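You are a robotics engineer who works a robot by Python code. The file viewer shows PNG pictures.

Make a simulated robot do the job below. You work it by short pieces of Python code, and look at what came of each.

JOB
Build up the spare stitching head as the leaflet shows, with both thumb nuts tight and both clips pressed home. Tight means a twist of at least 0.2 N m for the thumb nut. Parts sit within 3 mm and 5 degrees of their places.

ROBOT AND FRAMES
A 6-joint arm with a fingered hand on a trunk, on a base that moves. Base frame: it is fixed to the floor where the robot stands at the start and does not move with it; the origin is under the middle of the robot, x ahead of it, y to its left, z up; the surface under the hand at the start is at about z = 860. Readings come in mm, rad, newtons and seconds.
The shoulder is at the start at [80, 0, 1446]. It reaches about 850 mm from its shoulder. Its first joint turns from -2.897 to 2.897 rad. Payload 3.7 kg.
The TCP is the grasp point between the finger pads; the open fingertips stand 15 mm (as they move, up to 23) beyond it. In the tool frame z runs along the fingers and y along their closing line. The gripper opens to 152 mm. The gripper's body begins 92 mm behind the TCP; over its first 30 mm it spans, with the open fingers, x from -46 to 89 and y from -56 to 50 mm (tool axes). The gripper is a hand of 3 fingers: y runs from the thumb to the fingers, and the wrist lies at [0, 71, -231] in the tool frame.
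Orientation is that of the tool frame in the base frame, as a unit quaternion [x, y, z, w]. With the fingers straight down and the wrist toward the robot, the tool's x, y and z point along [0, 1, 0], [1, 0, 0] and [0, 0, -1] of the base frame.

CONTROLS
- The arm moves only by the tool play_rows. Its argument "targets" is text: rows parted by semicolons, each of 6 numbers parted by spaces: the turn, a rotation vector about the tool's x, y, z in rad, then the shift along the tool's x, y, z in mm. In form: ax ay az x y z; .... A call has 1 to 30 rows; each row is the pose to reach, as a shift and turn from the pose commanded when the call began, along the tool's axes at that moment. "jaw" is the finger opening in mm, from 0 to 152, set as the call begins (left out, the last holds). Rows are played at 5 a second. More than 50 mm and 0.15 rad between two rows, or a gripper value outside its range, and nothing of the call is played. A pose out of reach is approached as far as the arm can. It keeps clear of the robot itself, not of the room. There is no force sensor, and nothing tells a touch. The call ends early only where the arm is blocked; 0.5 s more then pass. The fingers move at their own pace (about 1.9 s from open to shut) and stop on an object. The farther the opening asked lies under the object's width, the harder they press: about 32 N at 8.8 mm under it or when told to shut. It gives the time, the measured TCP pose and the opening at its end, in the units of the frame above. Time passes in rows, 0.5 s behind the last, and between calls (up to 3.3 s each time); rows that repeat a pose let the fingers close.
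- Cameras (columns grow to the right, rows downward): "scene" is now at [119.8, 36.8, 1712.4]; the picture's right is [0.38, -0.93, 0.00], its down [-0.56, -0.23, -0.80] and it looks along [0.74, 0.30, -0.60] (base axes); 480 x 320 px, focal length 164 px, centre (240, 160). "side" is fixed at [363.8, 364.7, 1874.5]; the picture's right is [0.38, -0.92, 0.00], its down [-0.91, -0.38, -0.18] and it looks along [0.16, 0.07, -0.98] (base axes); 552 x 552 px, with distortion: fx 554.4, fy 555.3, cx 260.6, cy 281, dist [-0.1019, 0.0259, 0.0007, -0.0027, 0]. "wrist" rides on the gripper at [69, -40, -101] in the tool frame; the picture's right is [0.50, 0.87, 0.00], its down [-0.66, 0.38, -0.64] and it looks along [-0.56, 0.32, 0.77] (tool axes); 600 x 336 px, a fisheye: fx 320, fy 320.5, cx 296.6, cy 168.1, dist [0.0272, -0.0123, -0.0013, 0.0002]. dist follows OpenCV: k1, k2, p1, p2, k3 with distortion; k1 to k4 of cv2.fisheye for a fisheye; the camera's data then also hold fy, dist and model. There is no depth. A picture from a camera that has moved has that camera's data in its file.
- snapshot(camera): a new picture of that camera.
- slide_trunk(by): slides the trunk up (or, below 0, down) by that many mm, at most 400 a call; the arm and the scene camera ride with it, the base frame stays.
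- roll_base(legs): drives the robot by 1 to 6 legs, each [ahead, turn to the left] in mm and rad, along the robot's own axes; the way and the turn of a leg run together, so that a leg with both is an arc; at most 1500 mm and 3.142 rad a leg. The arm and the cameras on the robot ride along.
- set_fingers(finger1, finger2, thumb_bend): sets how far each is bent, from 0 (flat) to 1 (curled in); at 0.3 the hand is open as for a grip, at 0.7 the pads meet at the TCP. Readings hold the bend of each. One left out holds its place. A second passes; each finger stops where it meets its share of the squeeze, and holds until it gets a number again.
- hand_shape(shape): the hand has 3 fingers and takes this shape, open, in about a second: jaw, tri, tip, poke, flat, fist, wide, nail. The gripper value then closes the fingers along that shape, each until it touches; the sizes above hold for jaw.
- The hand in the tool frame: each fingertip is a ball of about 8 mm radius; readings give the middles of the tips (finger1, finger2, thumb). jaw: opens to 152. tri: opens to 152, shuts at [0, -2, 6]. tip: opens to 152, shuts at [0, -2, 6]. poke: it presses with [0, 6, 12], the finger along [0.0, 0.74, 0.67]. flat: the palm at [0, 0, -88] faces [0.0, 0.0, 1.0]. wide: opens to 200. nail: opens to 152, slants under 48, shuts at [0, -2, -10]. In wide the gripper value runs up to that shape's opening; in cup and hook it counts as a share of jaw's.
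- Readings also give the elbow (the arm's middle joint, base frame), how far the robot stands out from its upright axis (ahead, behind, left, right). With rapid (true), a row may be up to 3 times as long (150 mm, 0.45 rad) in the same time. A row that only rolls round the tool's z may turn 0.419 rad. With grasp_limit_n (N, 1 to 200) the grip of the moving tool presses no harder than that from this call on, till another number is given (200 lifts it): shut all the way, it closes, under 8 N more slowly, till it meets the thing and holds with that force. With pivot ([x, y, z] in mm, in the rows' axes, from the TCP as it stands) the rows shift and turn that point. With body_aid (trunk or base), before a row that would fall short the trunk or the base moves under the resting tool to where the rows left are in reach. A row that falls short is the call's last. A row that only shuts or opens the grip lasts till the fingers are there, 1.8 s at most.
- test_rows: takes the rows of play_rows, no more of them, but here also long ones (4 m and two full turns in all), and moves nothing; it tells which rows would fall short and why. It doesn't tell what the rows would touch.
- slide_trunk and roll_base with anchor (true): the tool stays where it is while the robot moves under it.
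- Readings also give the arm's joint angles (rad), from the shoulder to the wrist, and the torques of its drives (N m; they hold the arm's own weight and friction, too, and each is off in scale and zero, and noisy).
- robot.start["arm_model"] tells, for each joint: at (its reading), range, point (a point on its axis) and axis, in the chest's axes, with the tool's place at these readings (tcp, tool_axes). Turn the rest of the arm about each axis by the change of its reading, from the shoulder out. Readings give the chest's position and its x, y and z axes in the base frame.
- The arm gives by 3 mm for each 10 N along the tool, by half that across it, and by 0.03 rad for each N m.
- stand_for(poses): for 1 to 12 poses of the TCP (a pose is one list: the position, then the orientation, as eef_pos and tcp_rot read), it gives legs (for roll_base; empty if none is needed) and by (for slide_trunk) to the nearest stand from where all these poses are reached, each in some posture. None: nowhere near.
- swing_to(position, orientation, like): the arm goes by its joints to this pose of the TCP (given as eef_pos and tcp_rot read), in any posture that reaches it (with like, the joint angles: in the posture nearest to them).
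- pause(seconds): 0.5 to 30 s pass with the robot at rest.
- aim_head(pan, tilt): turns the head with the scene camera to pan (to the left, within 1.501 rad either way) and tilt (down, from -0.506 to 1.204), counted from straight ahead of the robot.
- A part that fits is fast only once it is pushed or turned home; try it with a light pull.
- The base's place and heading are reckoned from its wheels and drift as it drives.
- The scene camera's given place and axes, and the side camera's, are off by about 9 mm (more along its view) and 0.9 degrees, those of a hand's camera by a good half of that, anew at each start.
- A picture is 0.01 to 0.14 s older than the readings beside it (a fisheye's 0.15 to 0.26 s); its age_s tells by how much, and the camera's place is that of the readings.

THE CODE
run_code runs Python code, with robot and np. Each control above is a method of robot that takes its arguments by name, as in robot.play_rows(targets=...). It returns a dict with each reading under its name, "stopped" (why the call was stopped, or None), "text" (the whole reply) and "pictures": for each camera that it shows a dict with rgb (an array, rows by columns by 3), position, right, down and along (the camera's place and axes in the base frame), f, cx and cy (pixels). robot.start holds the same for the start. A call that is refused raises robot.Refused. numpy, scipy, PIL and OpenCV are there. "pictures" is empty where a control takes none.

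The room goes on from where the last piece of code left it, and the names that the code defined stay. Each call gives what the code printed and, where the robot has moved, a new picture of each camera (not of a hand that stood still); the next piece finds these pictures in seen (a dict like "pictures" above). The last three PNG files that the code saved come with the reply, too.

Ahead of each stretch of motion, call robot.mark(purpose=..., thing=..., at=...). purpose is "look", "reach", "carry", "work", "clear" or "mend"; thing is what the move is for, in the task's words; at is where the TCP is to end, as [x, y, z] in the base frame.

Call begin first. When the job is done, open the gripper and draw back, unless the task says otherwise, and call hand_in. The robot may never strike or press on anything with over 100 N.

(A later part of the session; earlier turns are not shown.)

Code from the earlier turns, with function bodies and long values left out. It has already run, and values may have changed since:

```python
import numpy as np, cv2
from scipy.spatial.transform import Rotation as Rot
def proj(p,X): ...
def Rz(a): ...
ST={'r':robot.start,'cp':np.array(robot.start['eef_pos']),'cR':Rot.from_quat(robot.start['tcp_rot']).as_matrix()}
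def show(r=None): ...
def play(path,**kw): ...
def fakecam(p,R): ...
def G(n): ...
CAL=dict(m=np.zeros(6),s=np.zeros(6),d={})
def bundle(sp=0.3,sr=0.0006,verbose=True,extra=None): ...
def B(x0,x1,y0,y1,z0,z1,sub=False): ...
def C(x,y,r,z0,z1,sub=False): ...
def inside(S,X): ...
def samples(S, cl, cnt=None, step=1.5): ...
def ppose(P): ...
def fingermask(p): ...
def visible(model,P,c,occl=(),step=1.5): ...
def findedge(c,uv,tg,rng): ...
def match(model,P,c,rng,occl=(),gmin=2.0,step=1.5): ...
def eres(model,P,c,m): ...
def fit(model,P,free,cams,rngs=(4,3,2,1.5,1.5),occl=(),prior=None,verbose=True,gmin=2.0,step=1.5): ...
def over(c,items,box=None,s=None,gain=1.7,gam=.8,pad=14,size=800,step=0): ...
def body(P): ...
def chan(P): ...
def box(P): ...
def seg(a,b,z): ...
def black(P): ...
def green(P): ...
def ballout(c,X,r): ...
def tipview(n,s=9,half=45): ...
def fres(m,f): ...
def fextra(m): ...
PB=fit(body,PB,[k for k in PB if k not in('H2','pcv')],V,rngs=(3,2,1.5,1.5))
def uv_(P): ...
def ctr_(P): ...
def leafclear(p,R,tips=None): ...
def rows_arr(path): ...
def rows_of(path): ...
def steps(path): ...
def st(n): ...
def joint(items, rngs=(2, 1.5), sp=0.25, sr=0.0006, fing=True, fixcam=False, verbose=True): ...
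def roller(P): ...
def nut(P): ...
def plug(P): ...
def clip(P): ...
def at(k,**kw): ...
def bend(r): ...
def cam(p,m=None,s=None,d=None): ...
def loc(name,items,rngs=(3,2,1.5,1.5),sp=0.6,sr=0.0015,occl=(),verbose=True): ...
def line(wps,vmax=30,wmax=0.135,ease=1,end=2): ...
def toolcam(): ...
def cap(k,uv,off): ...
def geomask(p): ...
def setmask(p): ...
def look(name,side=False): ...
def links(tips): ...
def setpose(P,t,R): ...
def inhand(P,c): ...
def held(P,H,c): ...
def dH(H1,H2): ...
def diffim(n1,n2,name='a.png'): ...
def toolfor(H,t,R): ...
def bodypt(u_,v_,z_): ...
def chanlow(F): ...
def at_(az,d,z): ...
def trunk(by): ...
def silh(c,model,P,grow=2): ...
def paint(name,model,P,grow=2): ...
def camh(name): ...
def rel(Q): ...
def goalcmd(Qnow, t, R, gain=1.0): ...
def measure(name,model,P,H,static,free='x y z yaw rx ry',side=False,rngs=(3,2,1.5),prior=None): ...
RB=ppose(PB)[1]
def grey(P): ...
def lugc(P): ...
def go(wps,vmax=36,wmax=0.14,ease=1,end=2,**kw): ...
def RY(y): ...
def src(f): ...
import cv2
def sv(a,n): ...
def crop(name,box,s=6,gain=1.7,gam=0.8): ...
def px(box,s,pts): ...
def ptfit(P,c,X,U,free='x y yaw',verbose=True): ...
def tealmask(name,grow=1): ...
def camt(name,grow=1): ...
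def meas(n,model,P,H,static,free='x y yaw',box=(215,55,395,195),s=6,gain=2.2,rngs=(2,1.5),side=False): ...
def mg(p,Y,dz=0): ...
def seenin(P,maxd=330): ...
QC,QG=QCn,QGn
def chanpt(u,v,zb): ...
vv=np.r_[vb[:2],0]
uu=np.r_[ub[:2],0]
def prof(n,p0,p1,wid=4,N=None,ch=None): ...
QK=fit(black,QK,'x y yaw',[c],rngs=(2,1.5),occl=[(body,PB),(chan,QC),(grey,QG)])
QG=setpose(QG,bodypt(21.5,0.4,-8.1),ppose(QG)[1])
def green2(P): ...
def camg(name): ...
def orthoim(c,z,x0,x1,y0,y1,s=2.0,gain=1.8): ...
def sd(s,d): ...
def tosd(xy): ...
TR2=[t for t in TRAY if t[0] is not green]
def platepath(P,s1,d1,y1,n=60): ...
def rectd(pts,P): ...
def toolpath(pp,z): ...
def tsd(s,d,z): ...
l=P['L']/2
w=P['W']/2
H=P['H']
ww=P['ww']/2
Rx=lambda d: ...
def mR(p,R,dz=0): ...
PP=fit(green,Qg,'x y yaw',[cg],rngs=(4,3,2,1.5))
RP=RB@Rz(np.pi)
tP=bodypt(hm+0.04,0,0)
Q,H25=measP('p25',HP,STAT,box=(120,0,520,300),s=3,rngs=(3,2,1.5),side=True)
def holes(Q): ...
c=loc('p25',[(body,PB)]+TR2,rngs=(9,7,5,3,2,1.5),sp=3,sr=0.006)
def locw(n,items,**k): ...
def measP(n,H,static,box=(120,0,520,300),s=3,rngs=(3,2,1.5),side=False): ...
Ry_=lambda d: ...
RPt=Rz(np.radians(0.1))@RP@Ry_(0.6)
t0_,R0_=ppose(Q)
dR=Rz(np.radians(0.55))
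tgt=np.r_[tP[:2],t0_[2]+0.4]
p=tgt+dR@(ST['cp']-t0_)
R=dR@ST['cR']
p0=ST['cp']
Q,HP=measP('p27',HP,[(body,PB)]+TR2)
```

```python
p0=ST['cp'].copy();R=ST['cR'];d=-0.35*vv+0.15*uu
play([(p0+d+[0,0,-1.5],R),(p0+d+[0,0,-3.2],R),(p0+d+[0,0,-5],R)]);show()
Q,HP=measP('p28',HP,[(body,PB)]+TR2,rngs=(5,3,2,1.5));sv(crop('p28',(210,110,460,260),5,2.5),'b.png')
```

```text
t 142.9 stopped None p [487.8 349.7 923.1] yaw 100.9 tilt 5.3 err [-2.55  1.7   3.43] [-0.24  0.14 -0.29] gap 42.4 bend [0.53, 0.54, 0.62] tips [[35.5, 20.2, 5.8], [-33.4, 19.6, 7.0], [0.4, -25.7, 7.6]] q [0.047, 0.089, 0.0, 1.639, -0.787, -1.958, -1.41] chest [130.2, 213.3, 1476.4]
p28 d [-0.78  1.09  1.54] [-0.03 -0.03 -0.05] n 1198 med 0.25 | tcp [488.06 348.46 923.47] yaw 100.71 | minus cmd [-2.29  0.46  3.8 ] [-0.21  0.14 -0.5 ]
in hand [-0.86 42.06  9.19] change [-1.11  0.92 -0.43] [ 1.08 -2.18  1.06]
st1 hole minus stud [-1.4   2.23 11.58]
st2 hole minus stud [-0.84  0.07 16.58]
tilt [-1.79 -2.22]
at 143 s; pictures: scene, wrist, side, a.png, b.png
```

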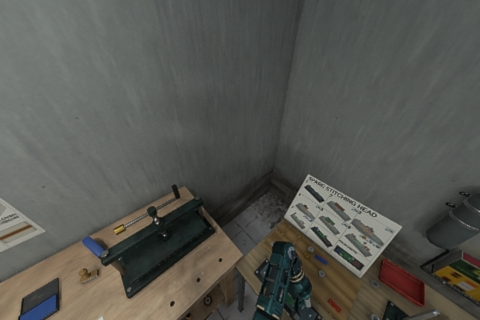

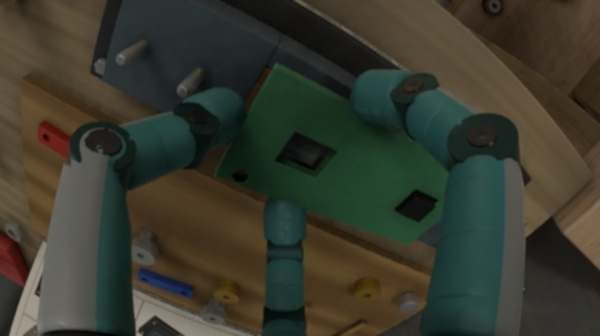

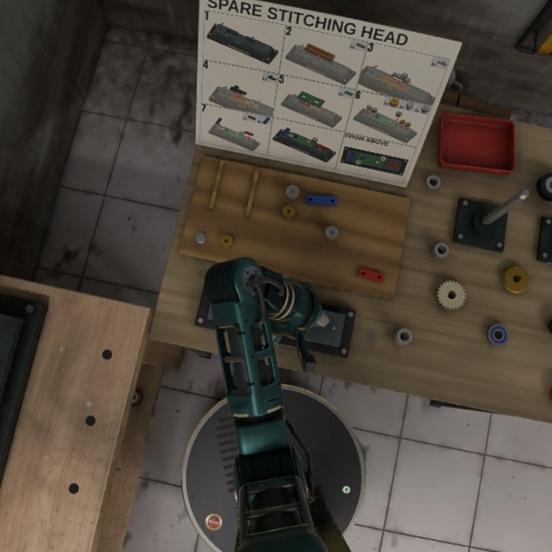

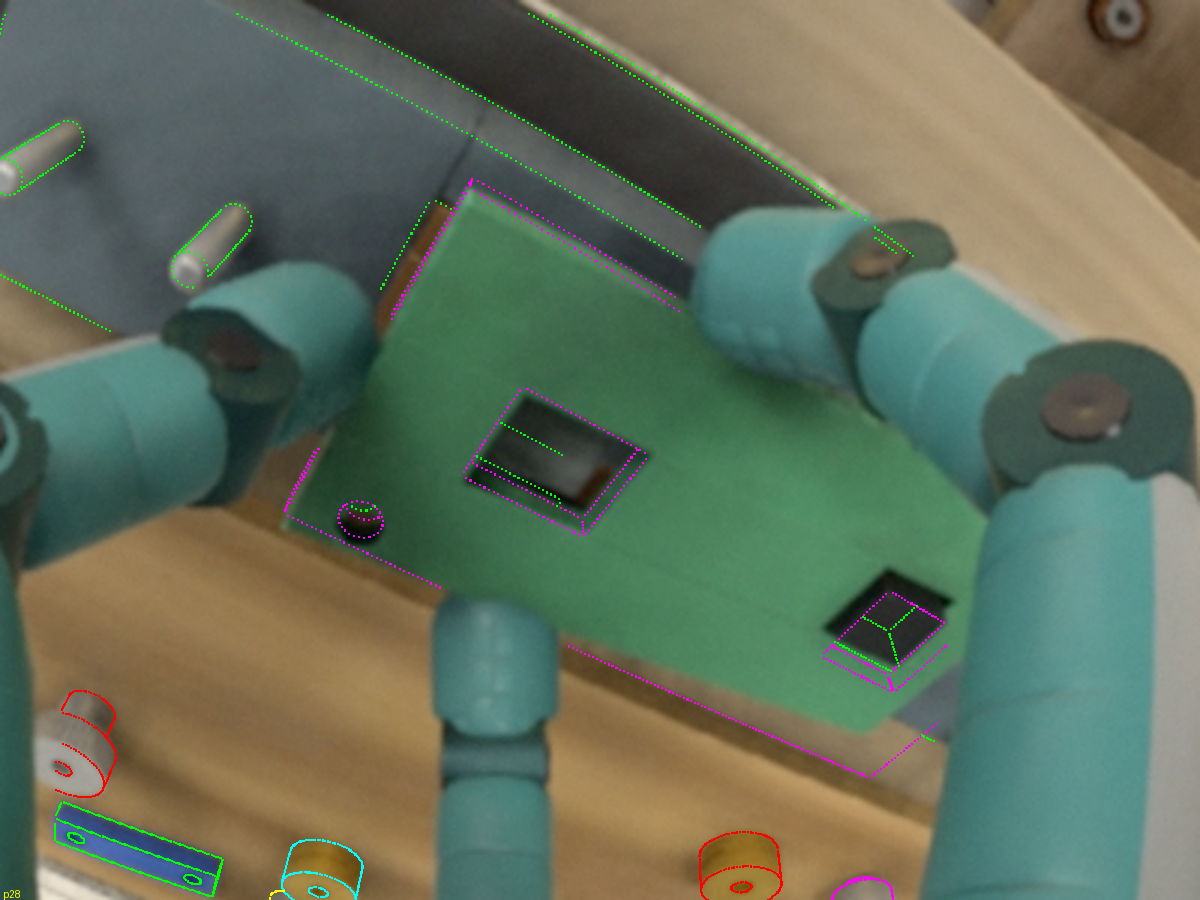

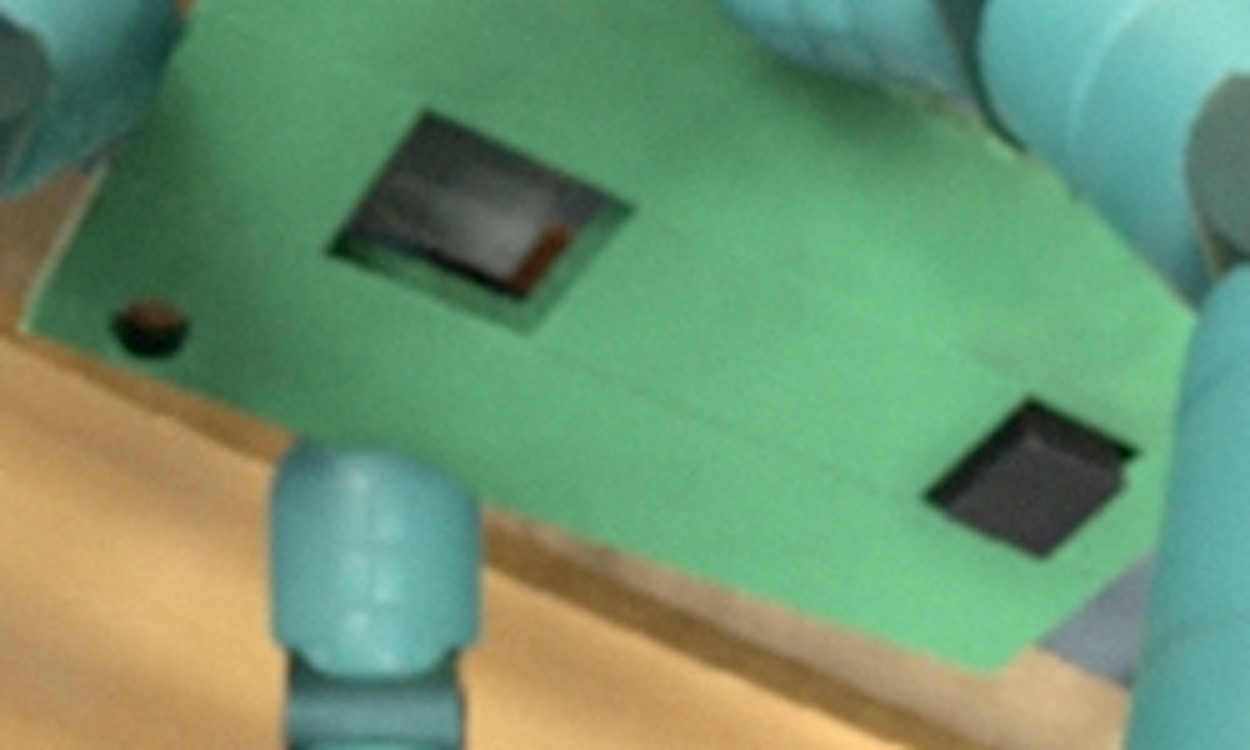

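```python
c=camg('p28');P=dict(Q)
U=np.r_[px((210,110),5,[(22,328),(150,328),(428,110),(636,209),(527,334),(326,251),(1030,398),(1140,453),(921,497),(990,676)]),px((120,0),3,[(473,197)])]
X=[[-l,-w,H],[-P['hu2'],-P['hv'],H],[P['b0'],ww,H],[P['b1'],ww,H],[P['b1'],-ww,H],[P['b0'],-ww,H],[P['a0'],ww,H],[P['a1'],ww,H],[P['a0'],-ww,H],[l,-w,H],[-l,w,H]]
Q=ptfit(P,c,X,U,'x y z yaw rx ry');paint('p28',green,Q,4);locw('p28',[(body,PB)]+TR2);c=camg('p28');Q=fit(green,Q,'x y z yaw rx ry',[c],rngs=(2,1.5),occl=[(black,QK)]);holes(Q);HP=inhand(Q,c)
t,Rm=ppose(Q)
for nm,x in dict(bendtop=[-l,0,H],sidemid_near=[-20,w,H/2],sidemid_far=[-20,-w,H/2],aend=[l,0,0],winb_in=[P['b1'],0,0],winb_out=[P['b0'],0,0],wina_in=[P['a0'],0,0],wina_out=[P['a1'],0,0]).items(): X=t+Rm@np.array(x);print(nm,np.round(RB.T@(X-bodypt(0,0,0)),1),'tool',np.round(c['tR'].T@(X-c['tp']),1))
sv(over(c,[(green,Q),(body,PB),(grey,QG),(black,QK)],box=(150,40,470,270),s=4),'a.png')
sv(crop('p28',(215,150,270,195),16,3.2),'b.png')
```

```text
{'x': 479.88, 'y': 388.11, 'z': 908.97, 'yaw': 99.61, 'rx': 0.46, 'ry': 8.16} res [-0.5 -0.5  0.6  0.2  0.1 -0.9  1.1 -0.6  0.5  0.8 -0.4  0.2 -0.1 -0.4  0.3 -0.1 -1.   0.6 -0.1  0.1 -0.6  0.7]
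p28 d [-0.78  1.11  1.6 ] [-0.03 -0.02 -0.06] n 1205 med 0.25 | tcp [488.06 348.47 923.53] yaw 100.71 | minus cmd [-2.29  0.48  3.86] [-0.21  0.16 -0.51]
green x=480.02(0.11) y=388.04(0.10) z=908.95(0.20) yaw=99.91(0.09) rx=0.52(0.20) ry=8.07(0.11) | [('p28', 290, 0.16)]
st1 hole minus stud [-0.18  0.54  5.65]
st2 hole minus stud [-0.74 -0.95 19.43]
tilt [-8.07  0.52]
bendtop [59.6 -0.8 25.6] tool [  1.3 -19.2   3.3]
sidemid_near [ 19.  -29.4  17.9] tool [29.7 22.1  7.4]
sidemid_far [19.6 28.6 17.4] tool [-28.2  21.3   7.7]
aend [-60.6   0.4   4. ] tool [ -0.3 102.5  13.8]
winb_in [20.1 -0.4 15.4] tool [ 0.8 21.1  9.8]
winb_out [40.7 -0.6 18.4] tool [1.  0.3 8.8]
wina_in [-28.    0.1   8.6] tool [ 0.1 69.6 12.2]
wina_out [-46.4   0.3   6. ] tool [-0.1 88.2 13.1]
at 143 s; pictures: a.png, b.png
```

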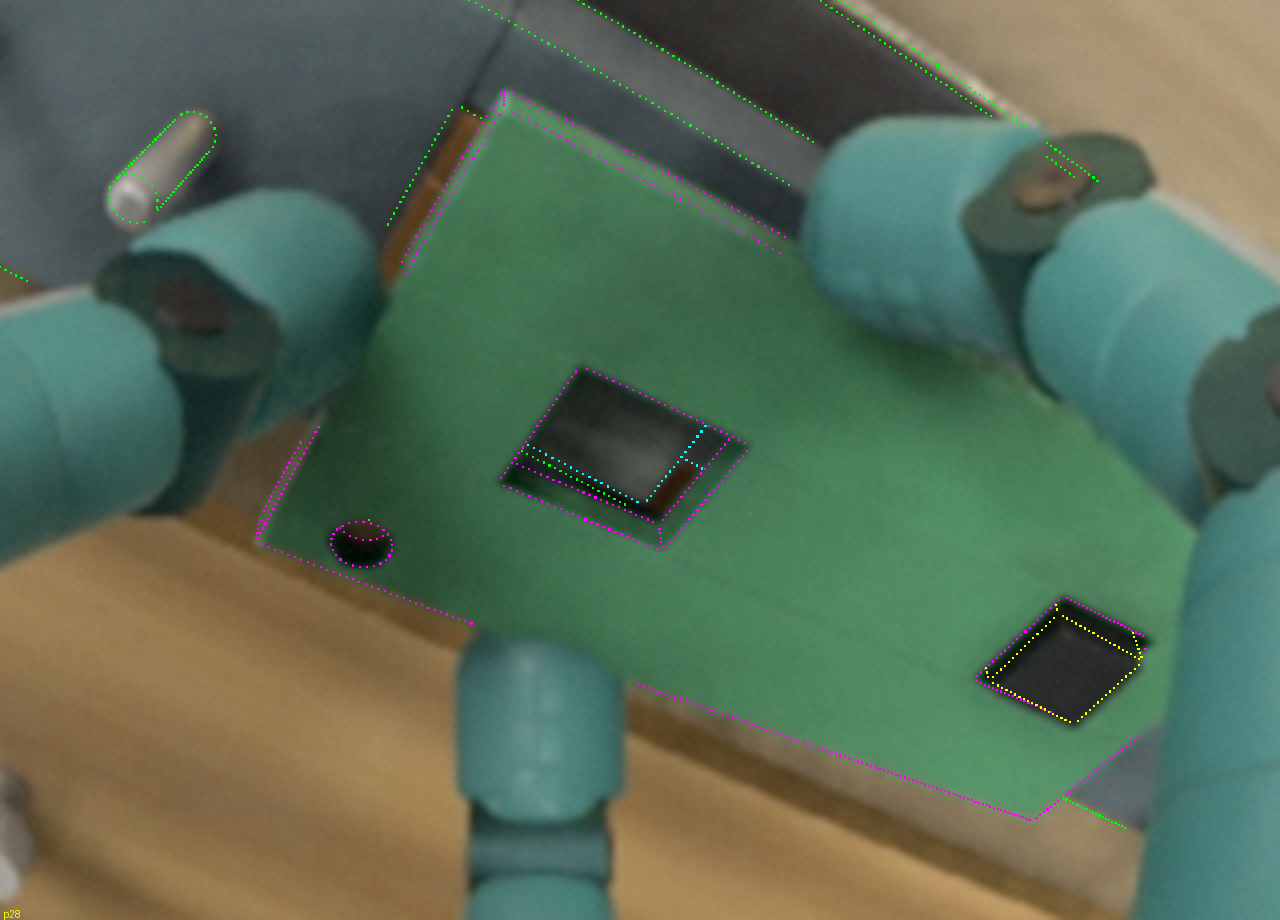

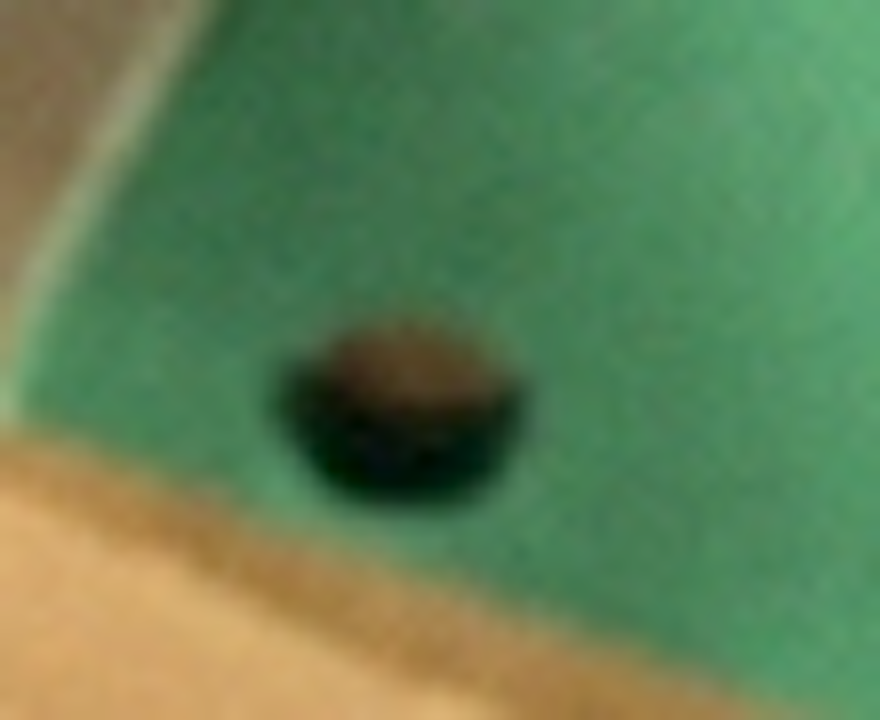

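```python
p0=ST['cp'].copy();R=ST['cR'];d=0.6*vv+1.0*uu
play([(p0+d+[0,0,-0.8],R),(p0+d+[0,0,-2.8],R),(p0+d+[0,0,-5],R)]);show()
look('p29');c=cam('p29');best=None
for dp in(0,-2,-4):
    Hh=(Rx(dp)@(HP[0]-[0,22,8])+[0,22,8],Rx(dp)@HP[1]);Qt=fit(green,held(PP,Hh,c),'x y z yaw rx ry',[camg('p29')],rngs=(4,3,2,1.5))
    m=match(green,Qt,camg('p29'),1.5,[],1.5);sc_=len(m['idx'])
    if best is None or sc_>best[0]: best=(sc_,inhand(Qt,c))
HP=best[1];paint('p29',green,held(PP,HP,c),4);c=locw('p29',[(body,PB)]+TR2);Q=held(PP,HP,c);holes(Q)
sv(over(camg('p29'),[(green,Q),(body,PB),(grey,QG),(black,QK)],box=(150,40,470,270),s=4),'a.png');sv(crop('p29',(210,110,460,260),5,2.5),'b.png')
```

```text
t 143.8 stopped None p [489.9 347.3 918.2] yaw 100.9 tilt 5.3 err [-1.22  0.18  3.53] [-0.25  0.25 -0.29] gap 42.4 bend [0.53, 0.54, 0.62] tips [[35.5, 20.2, 5.8], [-34.0, 20.2, 6.0], [0.0, -25.2, 6.8]] q [0.052, 0.093, 0.0, 1.618, -0.78, -1.941, -1.401] chest [130.1, 213.7, 1477.9]
green x=481.57(0.11) y=387.38(0.11) z=903.82(0.21) yaw=100.39(0.09) rx=0.61(0.22) ry=6.87(0.12) | [('p29', 289, 0.16)]
green x=481.57(0.11) y=387.38(0.11) z=903.82(0.21) yaw=100.39(0.09) rx=0.61(0.22) ry=6.87(0.12) | [('p29', 289, 0.16)]
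green x=481.57(0.11) y=387.38(0.11) z=903.82(0.21) yaw=100.39(0.09) rx=0.61(0.22) ry=6.87(0.12) | [('p29', 289, 0.16)]
p29 d [-1.21  0.6   1.8 ] [-0.03 -0.   -0.1 ] n 1160 med 0.26 | tcp [488.81 348.29 919.49] yaw 100.82 | minus cmd [-2.31  1.16  4.83] [-0.12  0.18 -0.4 ]
st1 hole minus stud [-0.02  0.59  3.37]
st2 hole minus stud [-0.63 -0.22 15.03]
tilt [-6.9   0.61]
at 144 s; pictures: scene, wrist, side, a.png, b.png
```

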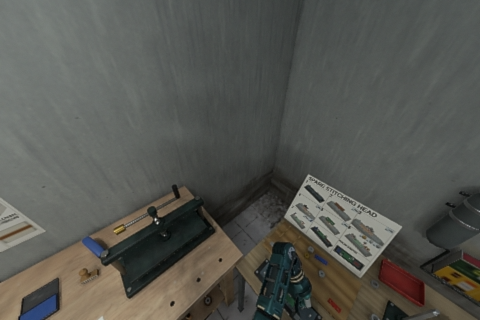

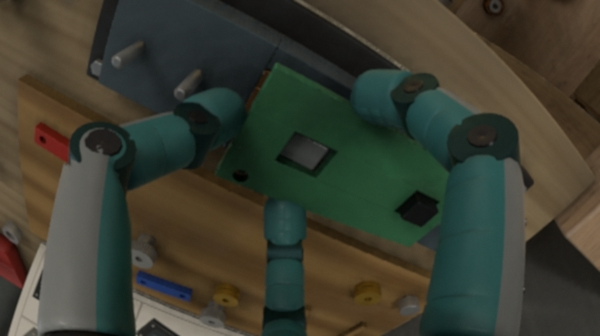

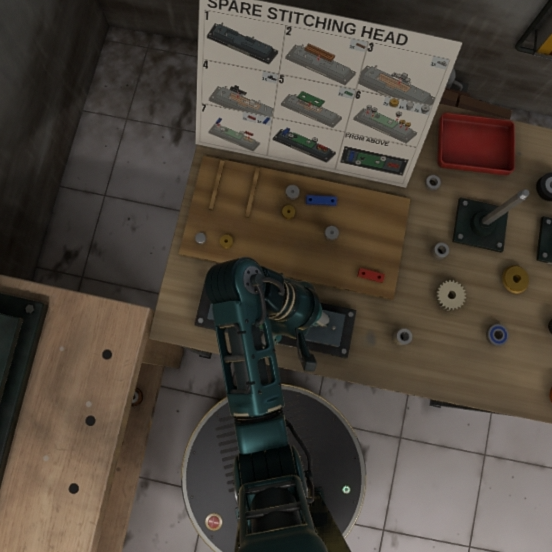

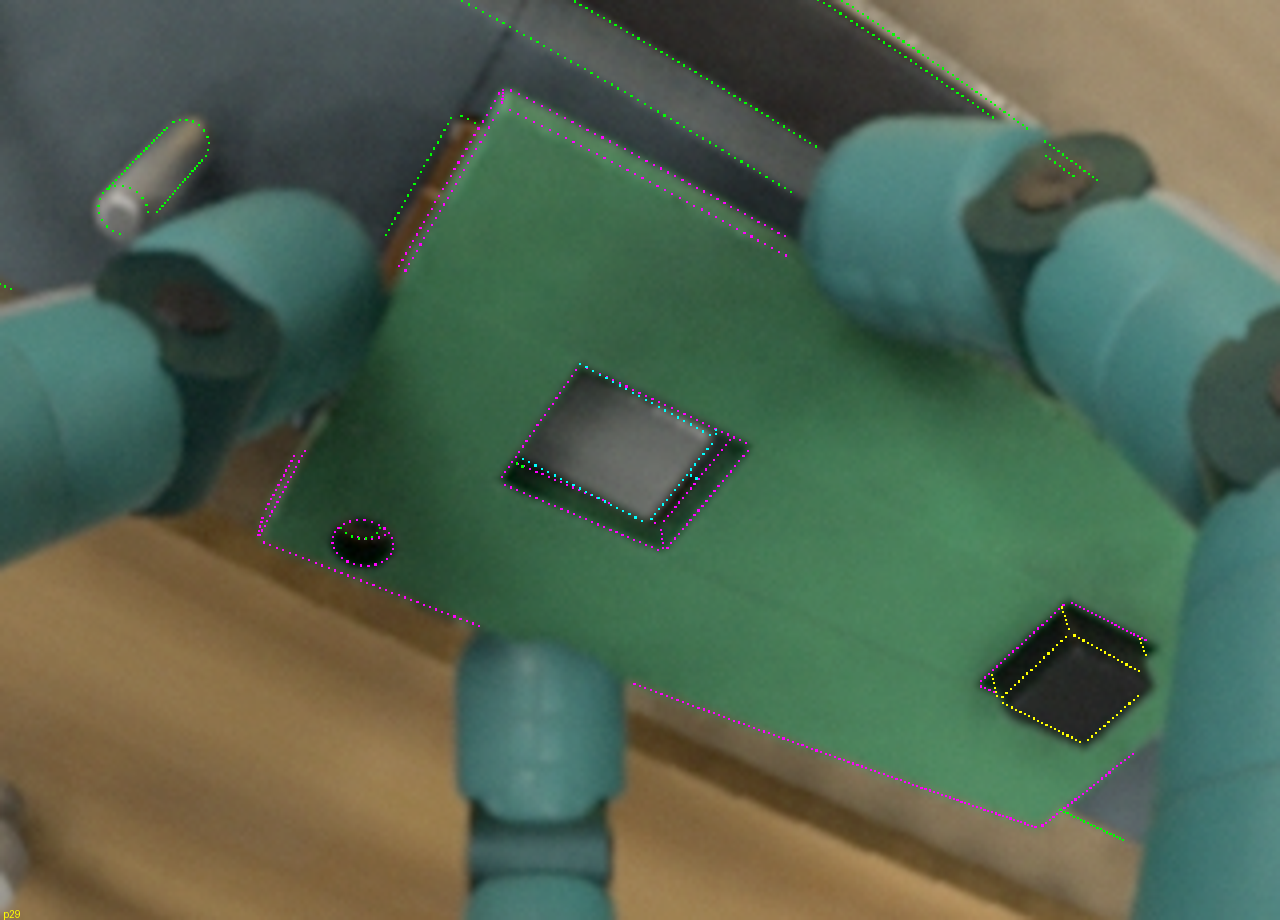

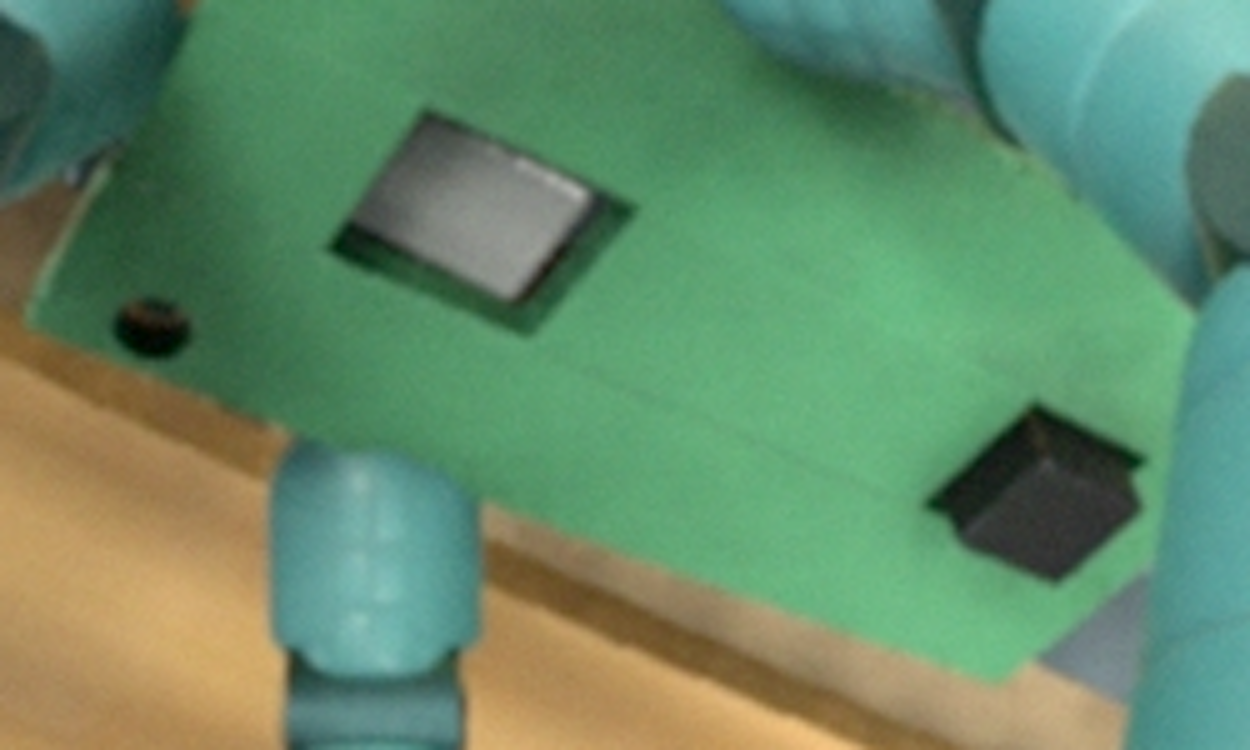

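```python
p0=ST['cp'].copy();R=ST['cR'];d=0.2*vv+0.2*uu
play([(p0+d+[0,0,-2.5],R),(p0+d+[0,0,-5],R)]);show()
def measP2(n,H,dps=(0,-2,-4,-6)):
    look(n);c=cam(n);best=None
    for dp in dps:
        Hh=(Rx(dp)@(H[0]-[0,22,8])+[0,22,8],Rx(dp)@H[1]);Qt=fit(green,held(PP,Hh,c),'x y z yaw rx ry',[camg(n)],rngs=(4,3,2,1.5),verbose=False)
        sc_=len(match(green,Qt,camg(n),1.5,[],1.5)['idx'])
        if best is None or sc_>best[0]: best=(sc_,inhand(Qt,c))
    H=best[1];paint(n,green,held(PP,H,c),4);c=locw(n,[(body,PB)]+TR2);Q=held(PP,H,c);holes(Q)
    sv(over(camg(n),[(green,Q),(body,PB),(grey,QG),(black,QK)],box=(150,40,470,270),s=4),'a.png');return Q,H
Q,HP=measP2('p30',HP)
```

```text
t 144.7 stopped None p [489.2 347.7 914.8] yaw 100.9 tilt 5.0 err [-2.16  0.74  5.13] [-0.    0.16 -0.3 ] gap 42.5 bend [0.53, 0.54, 0.62] tips [[35.5, 20.2, 5.8], [-34.1, 20.6, 7.1], [-0.2, -26.0, 7.1]] q [0.054, 0.091, 0.0, 1.602, -0.775, -1.927, -1.391] chest [129.7, 213.6, 1478.0]
p30 d [-0.26  0.34 -0.72] [-0.08  0.13 -0.13] n 1071 med 0.26 | tcp [489.14 347.85 913.05] yaw 100.86 | minus cmd [-2.21  0.88  3.38] [-0.03  0.24 -0.37]
st1 hole minus stud [-0.03  0.68  1.52]
st2 hole minus stud [-0.39  0.47  6.78]
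tilt [-3.24  0.56]
at 145 s; pictures: scene, wrist, side, a.png
```

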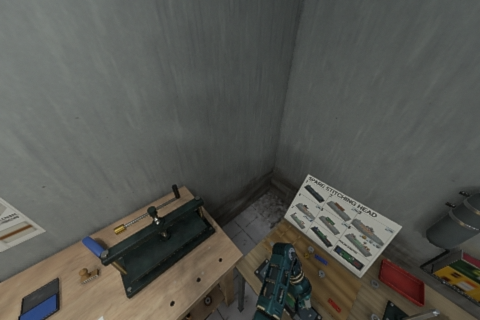

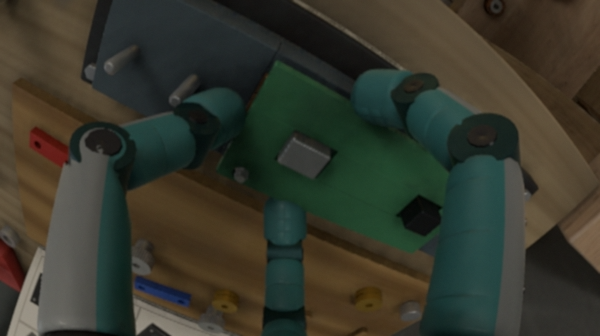

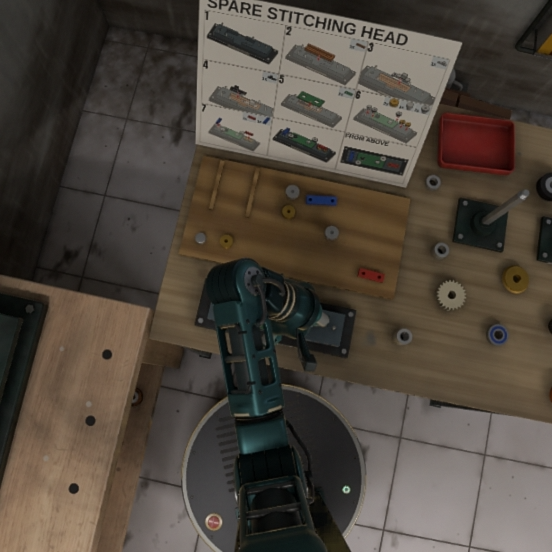

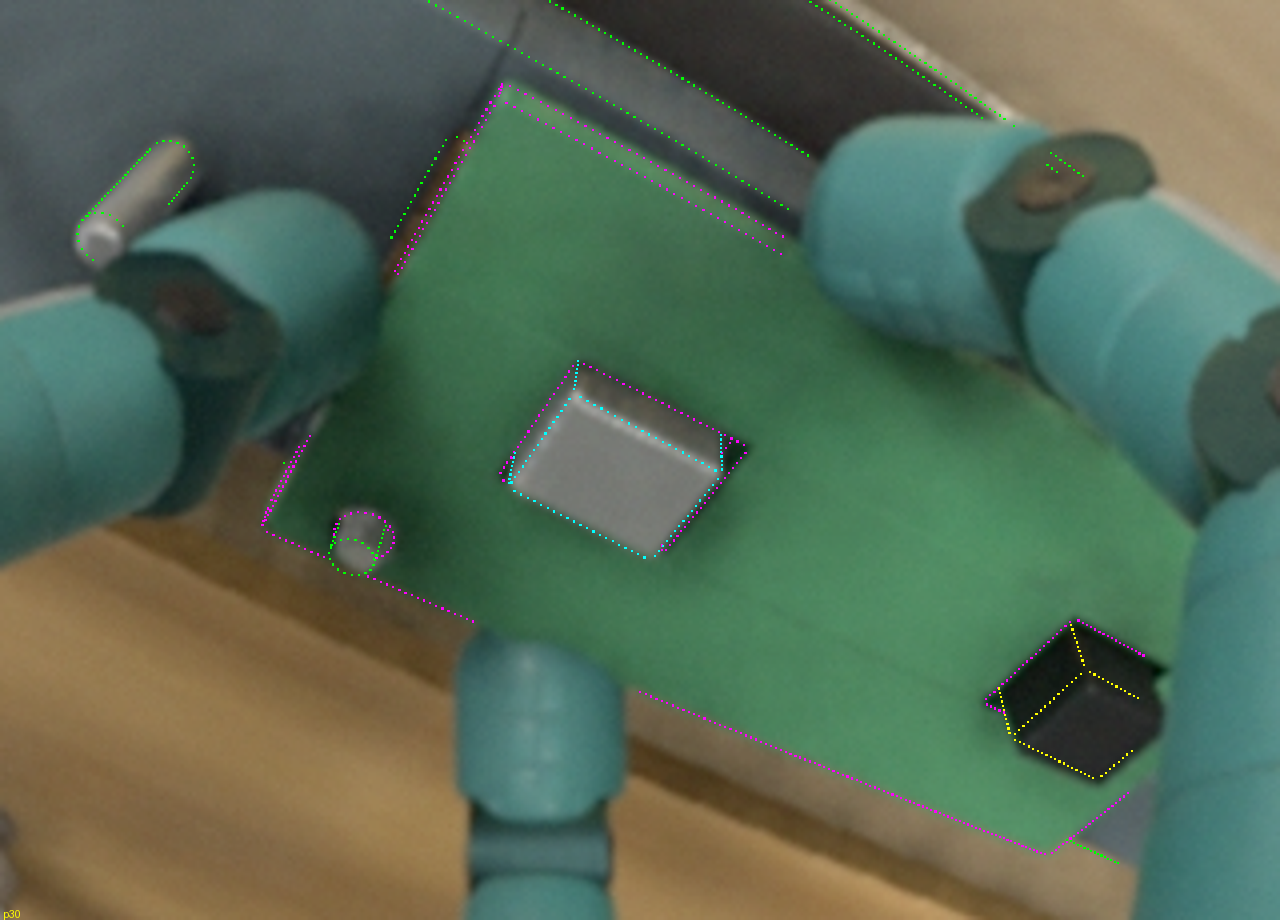

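```python
p=ST['cp'].copy();R=ST['cR']
robot.mark(purpose='clear',thing='green plate',at=[float(p[0]),float(p[1]),937.0])
r=robot.set_fingers(finger1=float(bend(47)),finger2=float(bend(47)),thumb_bend=float(bend(27.5)));ST['r']=r;show()
go([(p+[0,0,14],R),(p+[4,0,29],RY(104)@Rx(2))],vmax=14,ease=1,end=1)
QP=setpose(PP,tP,RP);look('p31');c=locw('p31',[(body,PB)]+TR2,occl=[(green,QP)])
Q=fit(green,QP,'x y z yaw rx ry',[camg('p31')],rngs=(3,2,1.5),occl=[(grey,QG),(black,QK),(body,PB)]);holes(Q)
sv(over(camg('p31'),[(green,Q),(body,PB),(grey,QG),(black,QK)],box=(150,20,470,250),s=4),'a.png')
```

```text
t 146.0 stopped None p [489.9 348.4 912.2] yaw 100.9 tilt 5.1 err [-1.46  1.44  2.53] [ 0.    0.05 -0.28] gap 54.5 bend [0.49, 0.49, 0.56] tips [[41.8, 24.0, 7.3], [-40.1, 23.8, 7.1], [0.1, -31.1, 4.0]] q [0.052, 0.089, 0.0, 1.6, -0.777, -1.923, -1.386] chest [130.4, 214.1, 1477.9]
t 147.3 stopped None p [494.7 346.8 941.8] yaw 104.0 tilt 2.3 err [-0.66 -0.16  3.13] [-0.31 -0.02  0.02] gap 58.5 bend [0.49, 0.49, 0.55] tips [[41.9, 23.5, 6.3], [-41.5, 23.2, 5.2], [0.4, -36.3, 6.3]] q [0.091, 0.08, 0.0, 1.738, -0.766, -1.948, -1.529] chest [130.4, 213.4, 1477.9]
p31 d [-1.63 -0.97  0.1 ] [-0.01  0.06 -0.36] n 1487 med 0.21 | tcp [493.54 345.4  942.06] yaw 103.53 | minus cmd [-1.82 -1.56  3.39] [-0.32  0.09 -0.47]
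green x=479.82(0.16) y=386.62(0.19) z=902.31(0.41) yaw=99.79(0.15) rx=-0.34(0.48) ry=2.43(0.22) | [('p31', 300, 0.25)]
st1 hole minus stud [0.69 0.24 3.64]
st2 hole minus stud [ 1.1  -1.56  8.2 ]
tilt [-2.43 -0.34]
at 147 s; pictures: scene, wrist, side, a.png
```

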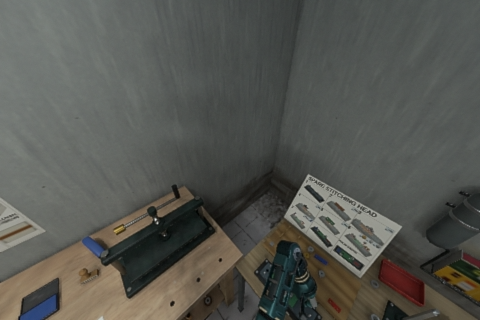

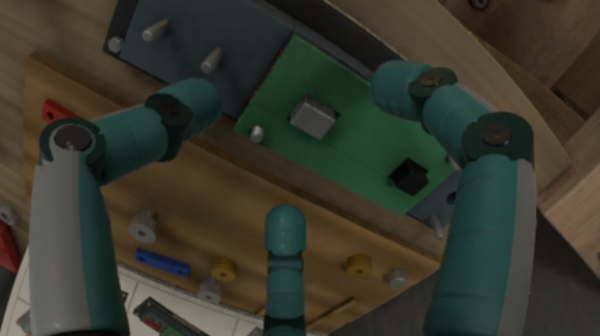

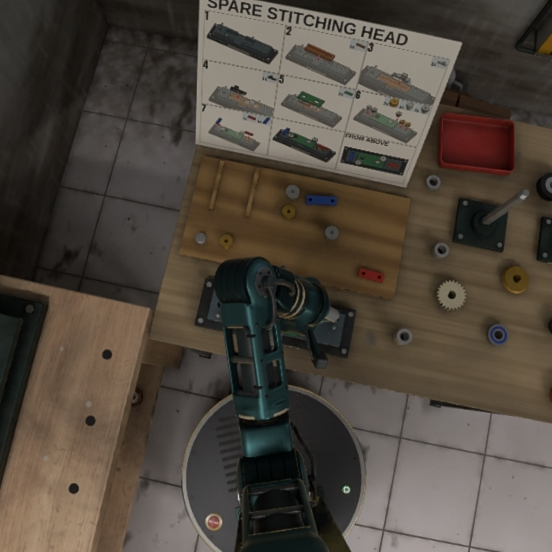

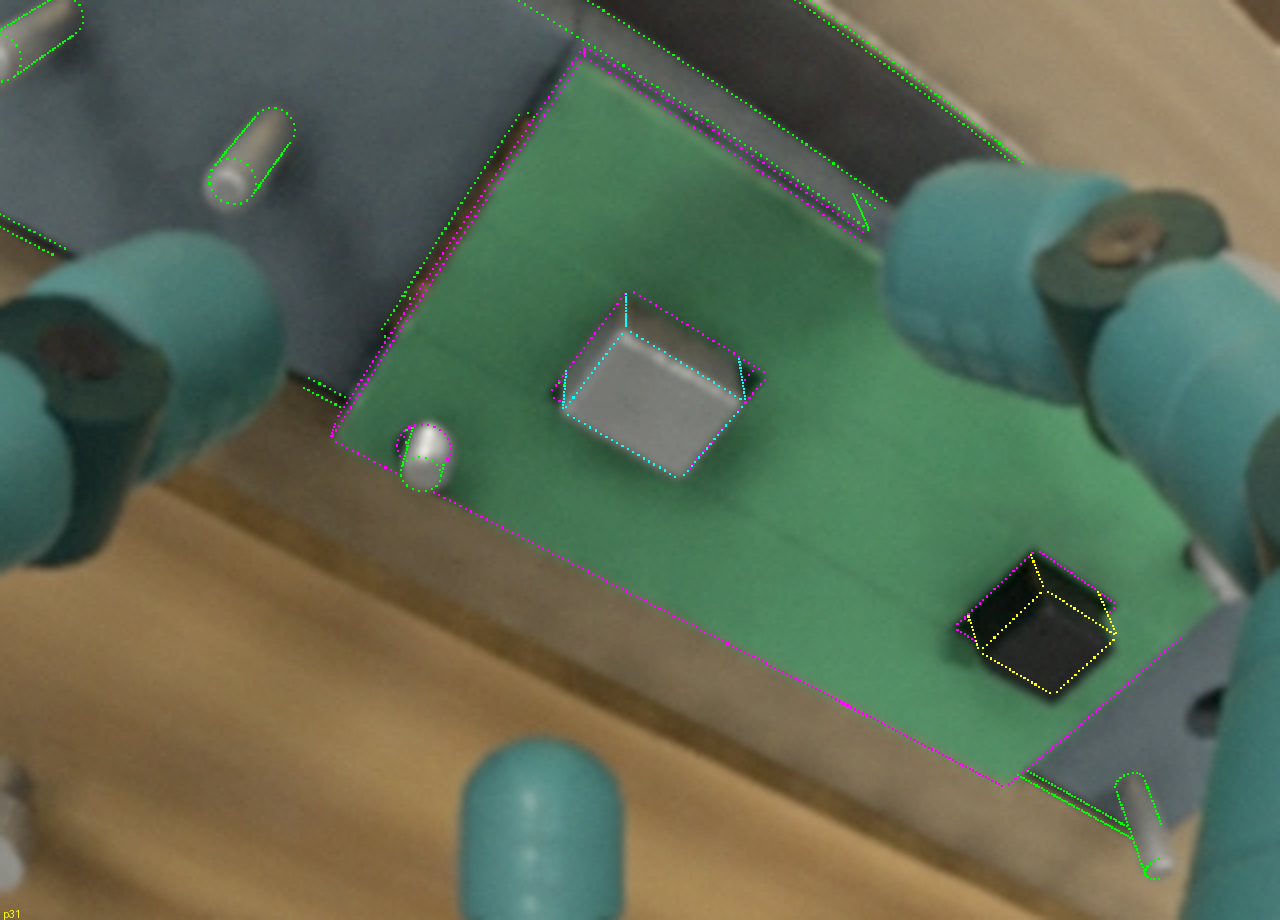

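```python
c=camg('p31');occ=[(grey,QG),(black,QK),(body,PB)]
Q2=fit(green,dict(Q,z=Q['z']-2,y=Q['y']+1,x=Q['x']+0.8),'x y z yaw rx ry',[c],rngs=(3,2,1.5,1.5),occl=occ);holes(Q2)
sv(crop('p31',(215,25,400,165),7,2.4),'a.png')
sv(over(c,[(green,QP),(body,PB),(grey,QG),(black,QK)],box=(215,25,480,250),s=4.5),'b.png')
sv(crop('p31',(370,130,480,250),8,2.6),'c.png')
```

```text
green x=480.74(0.12) y=387.32(0.15) z=900.99(0.29) yaw=100.55(0.10) rx=0.29(0.31) ry=1.63(0.18) | [('p31', 307, 0.19)]
st1 hole minus stud [0.46 0.58 3.29]
st2 hole minus stud [0.3  0.16 5.92]
tilt [-1.63  0.29]
at 147 s; pictures: a.png, b.png, c.png
```

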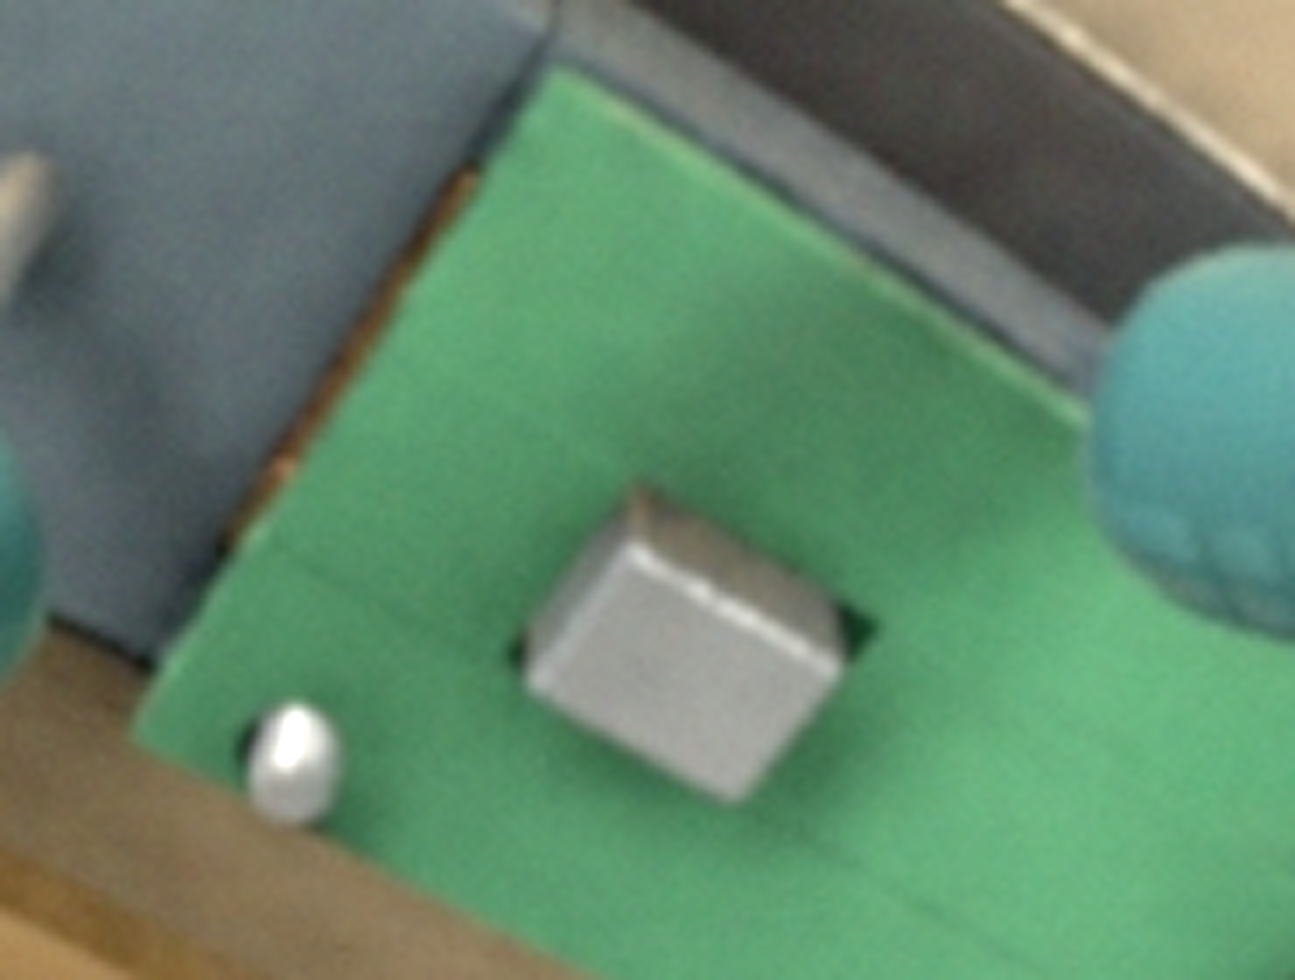

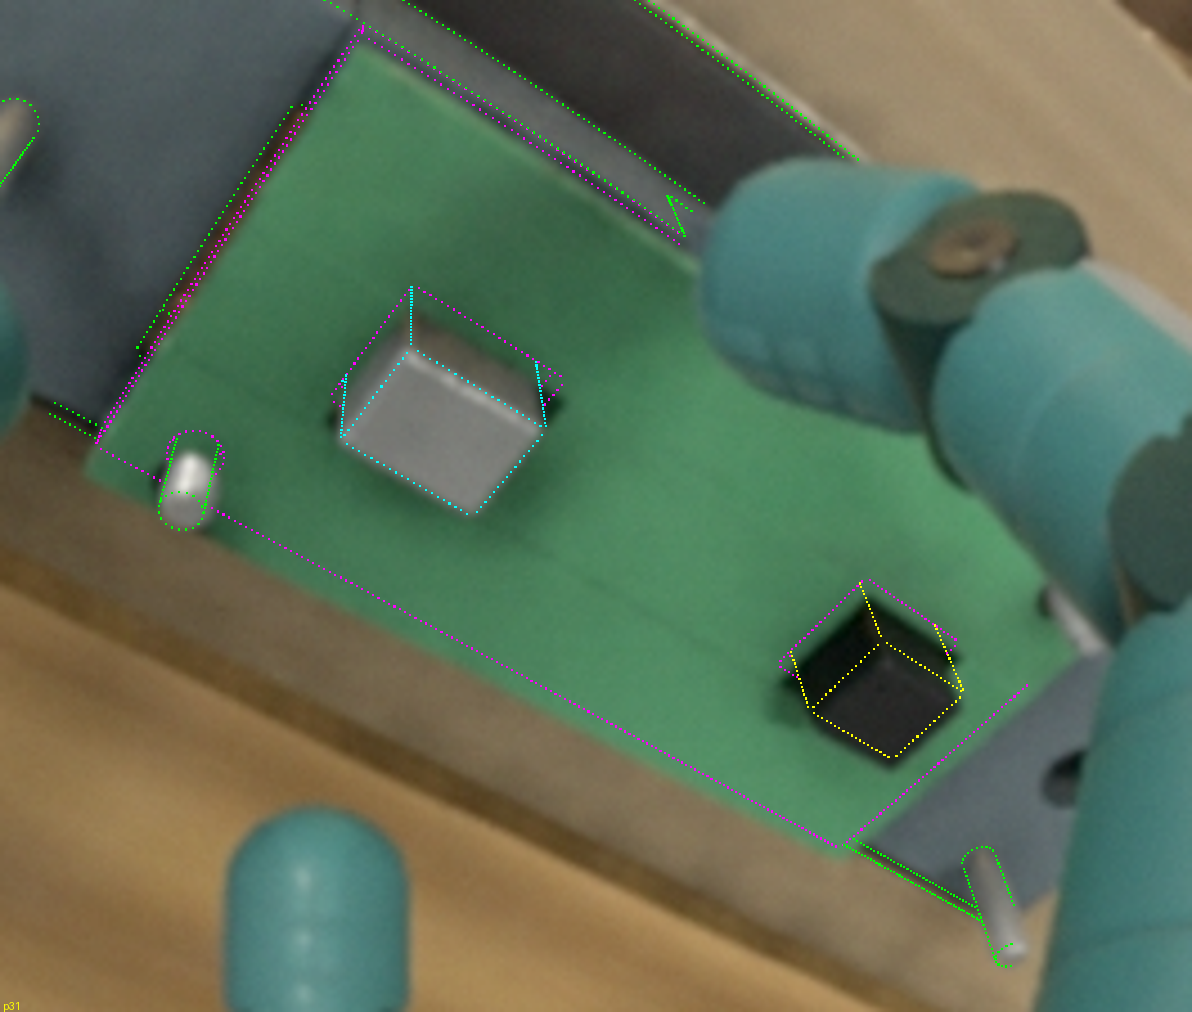

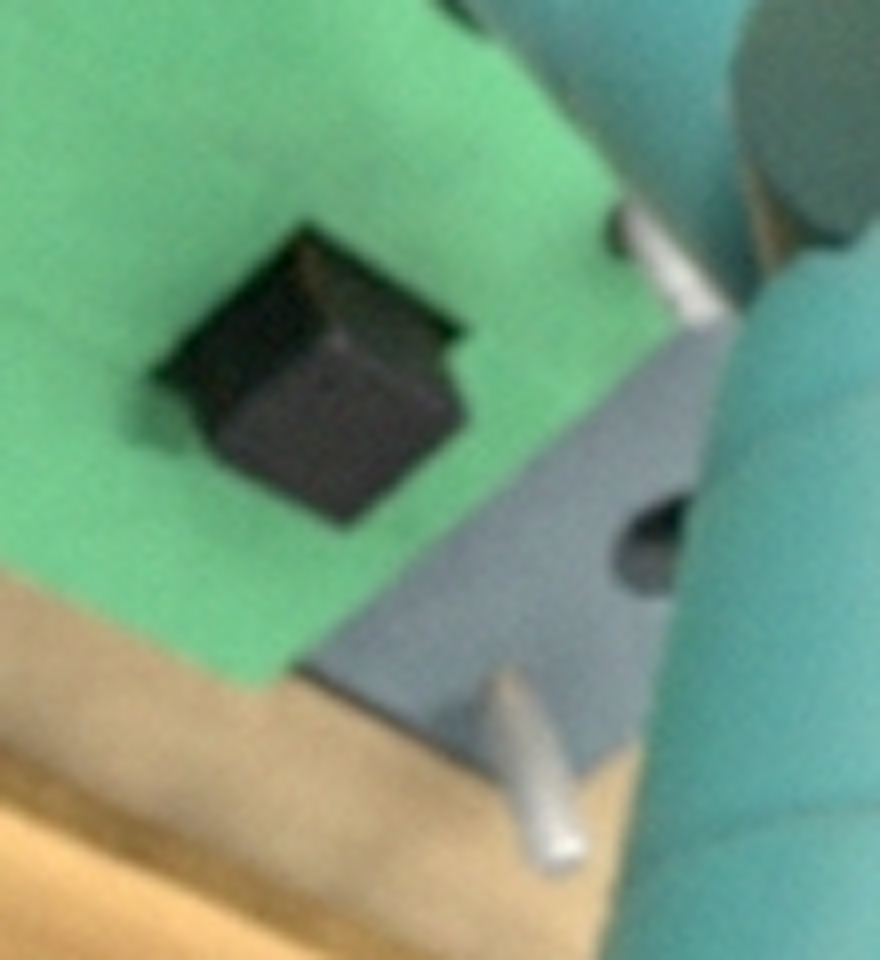

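```python
look('p32');c=locw('p32',[(body,PB)]+TR2,occl=[(green,Q2)]);Q3=fit(green,Q2,'x y z yaw rx ry',[camg('p32')],rngs=(2,1.5,1.5),occl=occ);holes(Q3)
ims=[]
for n in['over1','ins1','ins2','turn1','g4','g8','k3','k11','p24']:
    cc=cam(n)
    for s_ in([PB['s1u'],-PB['sv'],8],[PB['s2u'],PB['sv'],8]):
        X=bodypt(*s_);u=proj(cc,X[None])[0];d=np.linalg.norm(X-cc['position'])
        if 15<u[0]<585 and 15<u[1]<320 and not G(n)['fm'][int(u[1]),int(u[0])]:
            h=int(320/d*20);x0,y0=int(u[0])-h,int(u[1])-h
            if x0>=0 and y0>=0 and x0+2*h<600 and y0+2*h<336: a=cv2.resize(crop(n,(x0,y0,x0+2*h,y0+2*h),4,2.4),(300,300));cv2.putText(a,n,(3,15),0,0.5,(255,255,0));ims.append(a)
print(len(ims));ims=ims[:8]+[np.zeros((300,300,3),np.uint8)]*(8-len(ims[:8]));sv(np.concatenate([np.concatenate(ims[:4],1),np.concatenate(ims[4:],1)],0),'a.png')
QKf=fit(black,QK,'x y z',[camg('p32')],rngs=(2.5,1.5),occl=[(green,Q3),(body,PB),(chan,QC)]);print(rel(QKf))
QGf=fit(grey,QG,'x y z',[camg('p32')],rngs=(2.5,1.5),occl=[(green,Q3),(body,PB),(chan,QC)]);print(rel(QGf))
sv(over(camg('p32'),[(green,Q3),(body,PB),(grey,QG),(black,QK)],box=(215,25,480,250),s=4.5),'b.png')
```

```text
p32 d [-1.65 -0.97  0.13] [-0.    0.06 -0.37] n 1485 med 0.21 | tcp [493.52 345.4  942.08] yaw 103.53 | minus cmd [-1.84 -1.56  3.41] [-0.31  0.09 -0.48]
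green x=480.75(0.12) y=387.32(0.15) z=900.96(0.29) yaw=100.57(0.10) rx=0.26(0.31) ry=1.57(0.18) | [('p32', 307, 0.19)]
st1 hole minus stud [0.46 0.57 3.29]
st2 hole minus stud [0.29 0.19 5.86]
tilt [-1.57  0.26]
4
black x=476.65(0.52) y=417.87(1.63) z=887.90(1.67) | [('p32', 56, 0.21)]
(array([-30.11,   1.93,  -8.48]), array([  -0.  ,   -0.  , -179.15]))
grey x=484.16(0.62) y=365.82(0.59) z=890.02(1.47) | [('p32', 59, 0.34)]
(array([22.44, -0.19, -6.36]), array([ 0.  ,  0.  , -0.23]))
at 147 s; pictures: a.png, b.png
```

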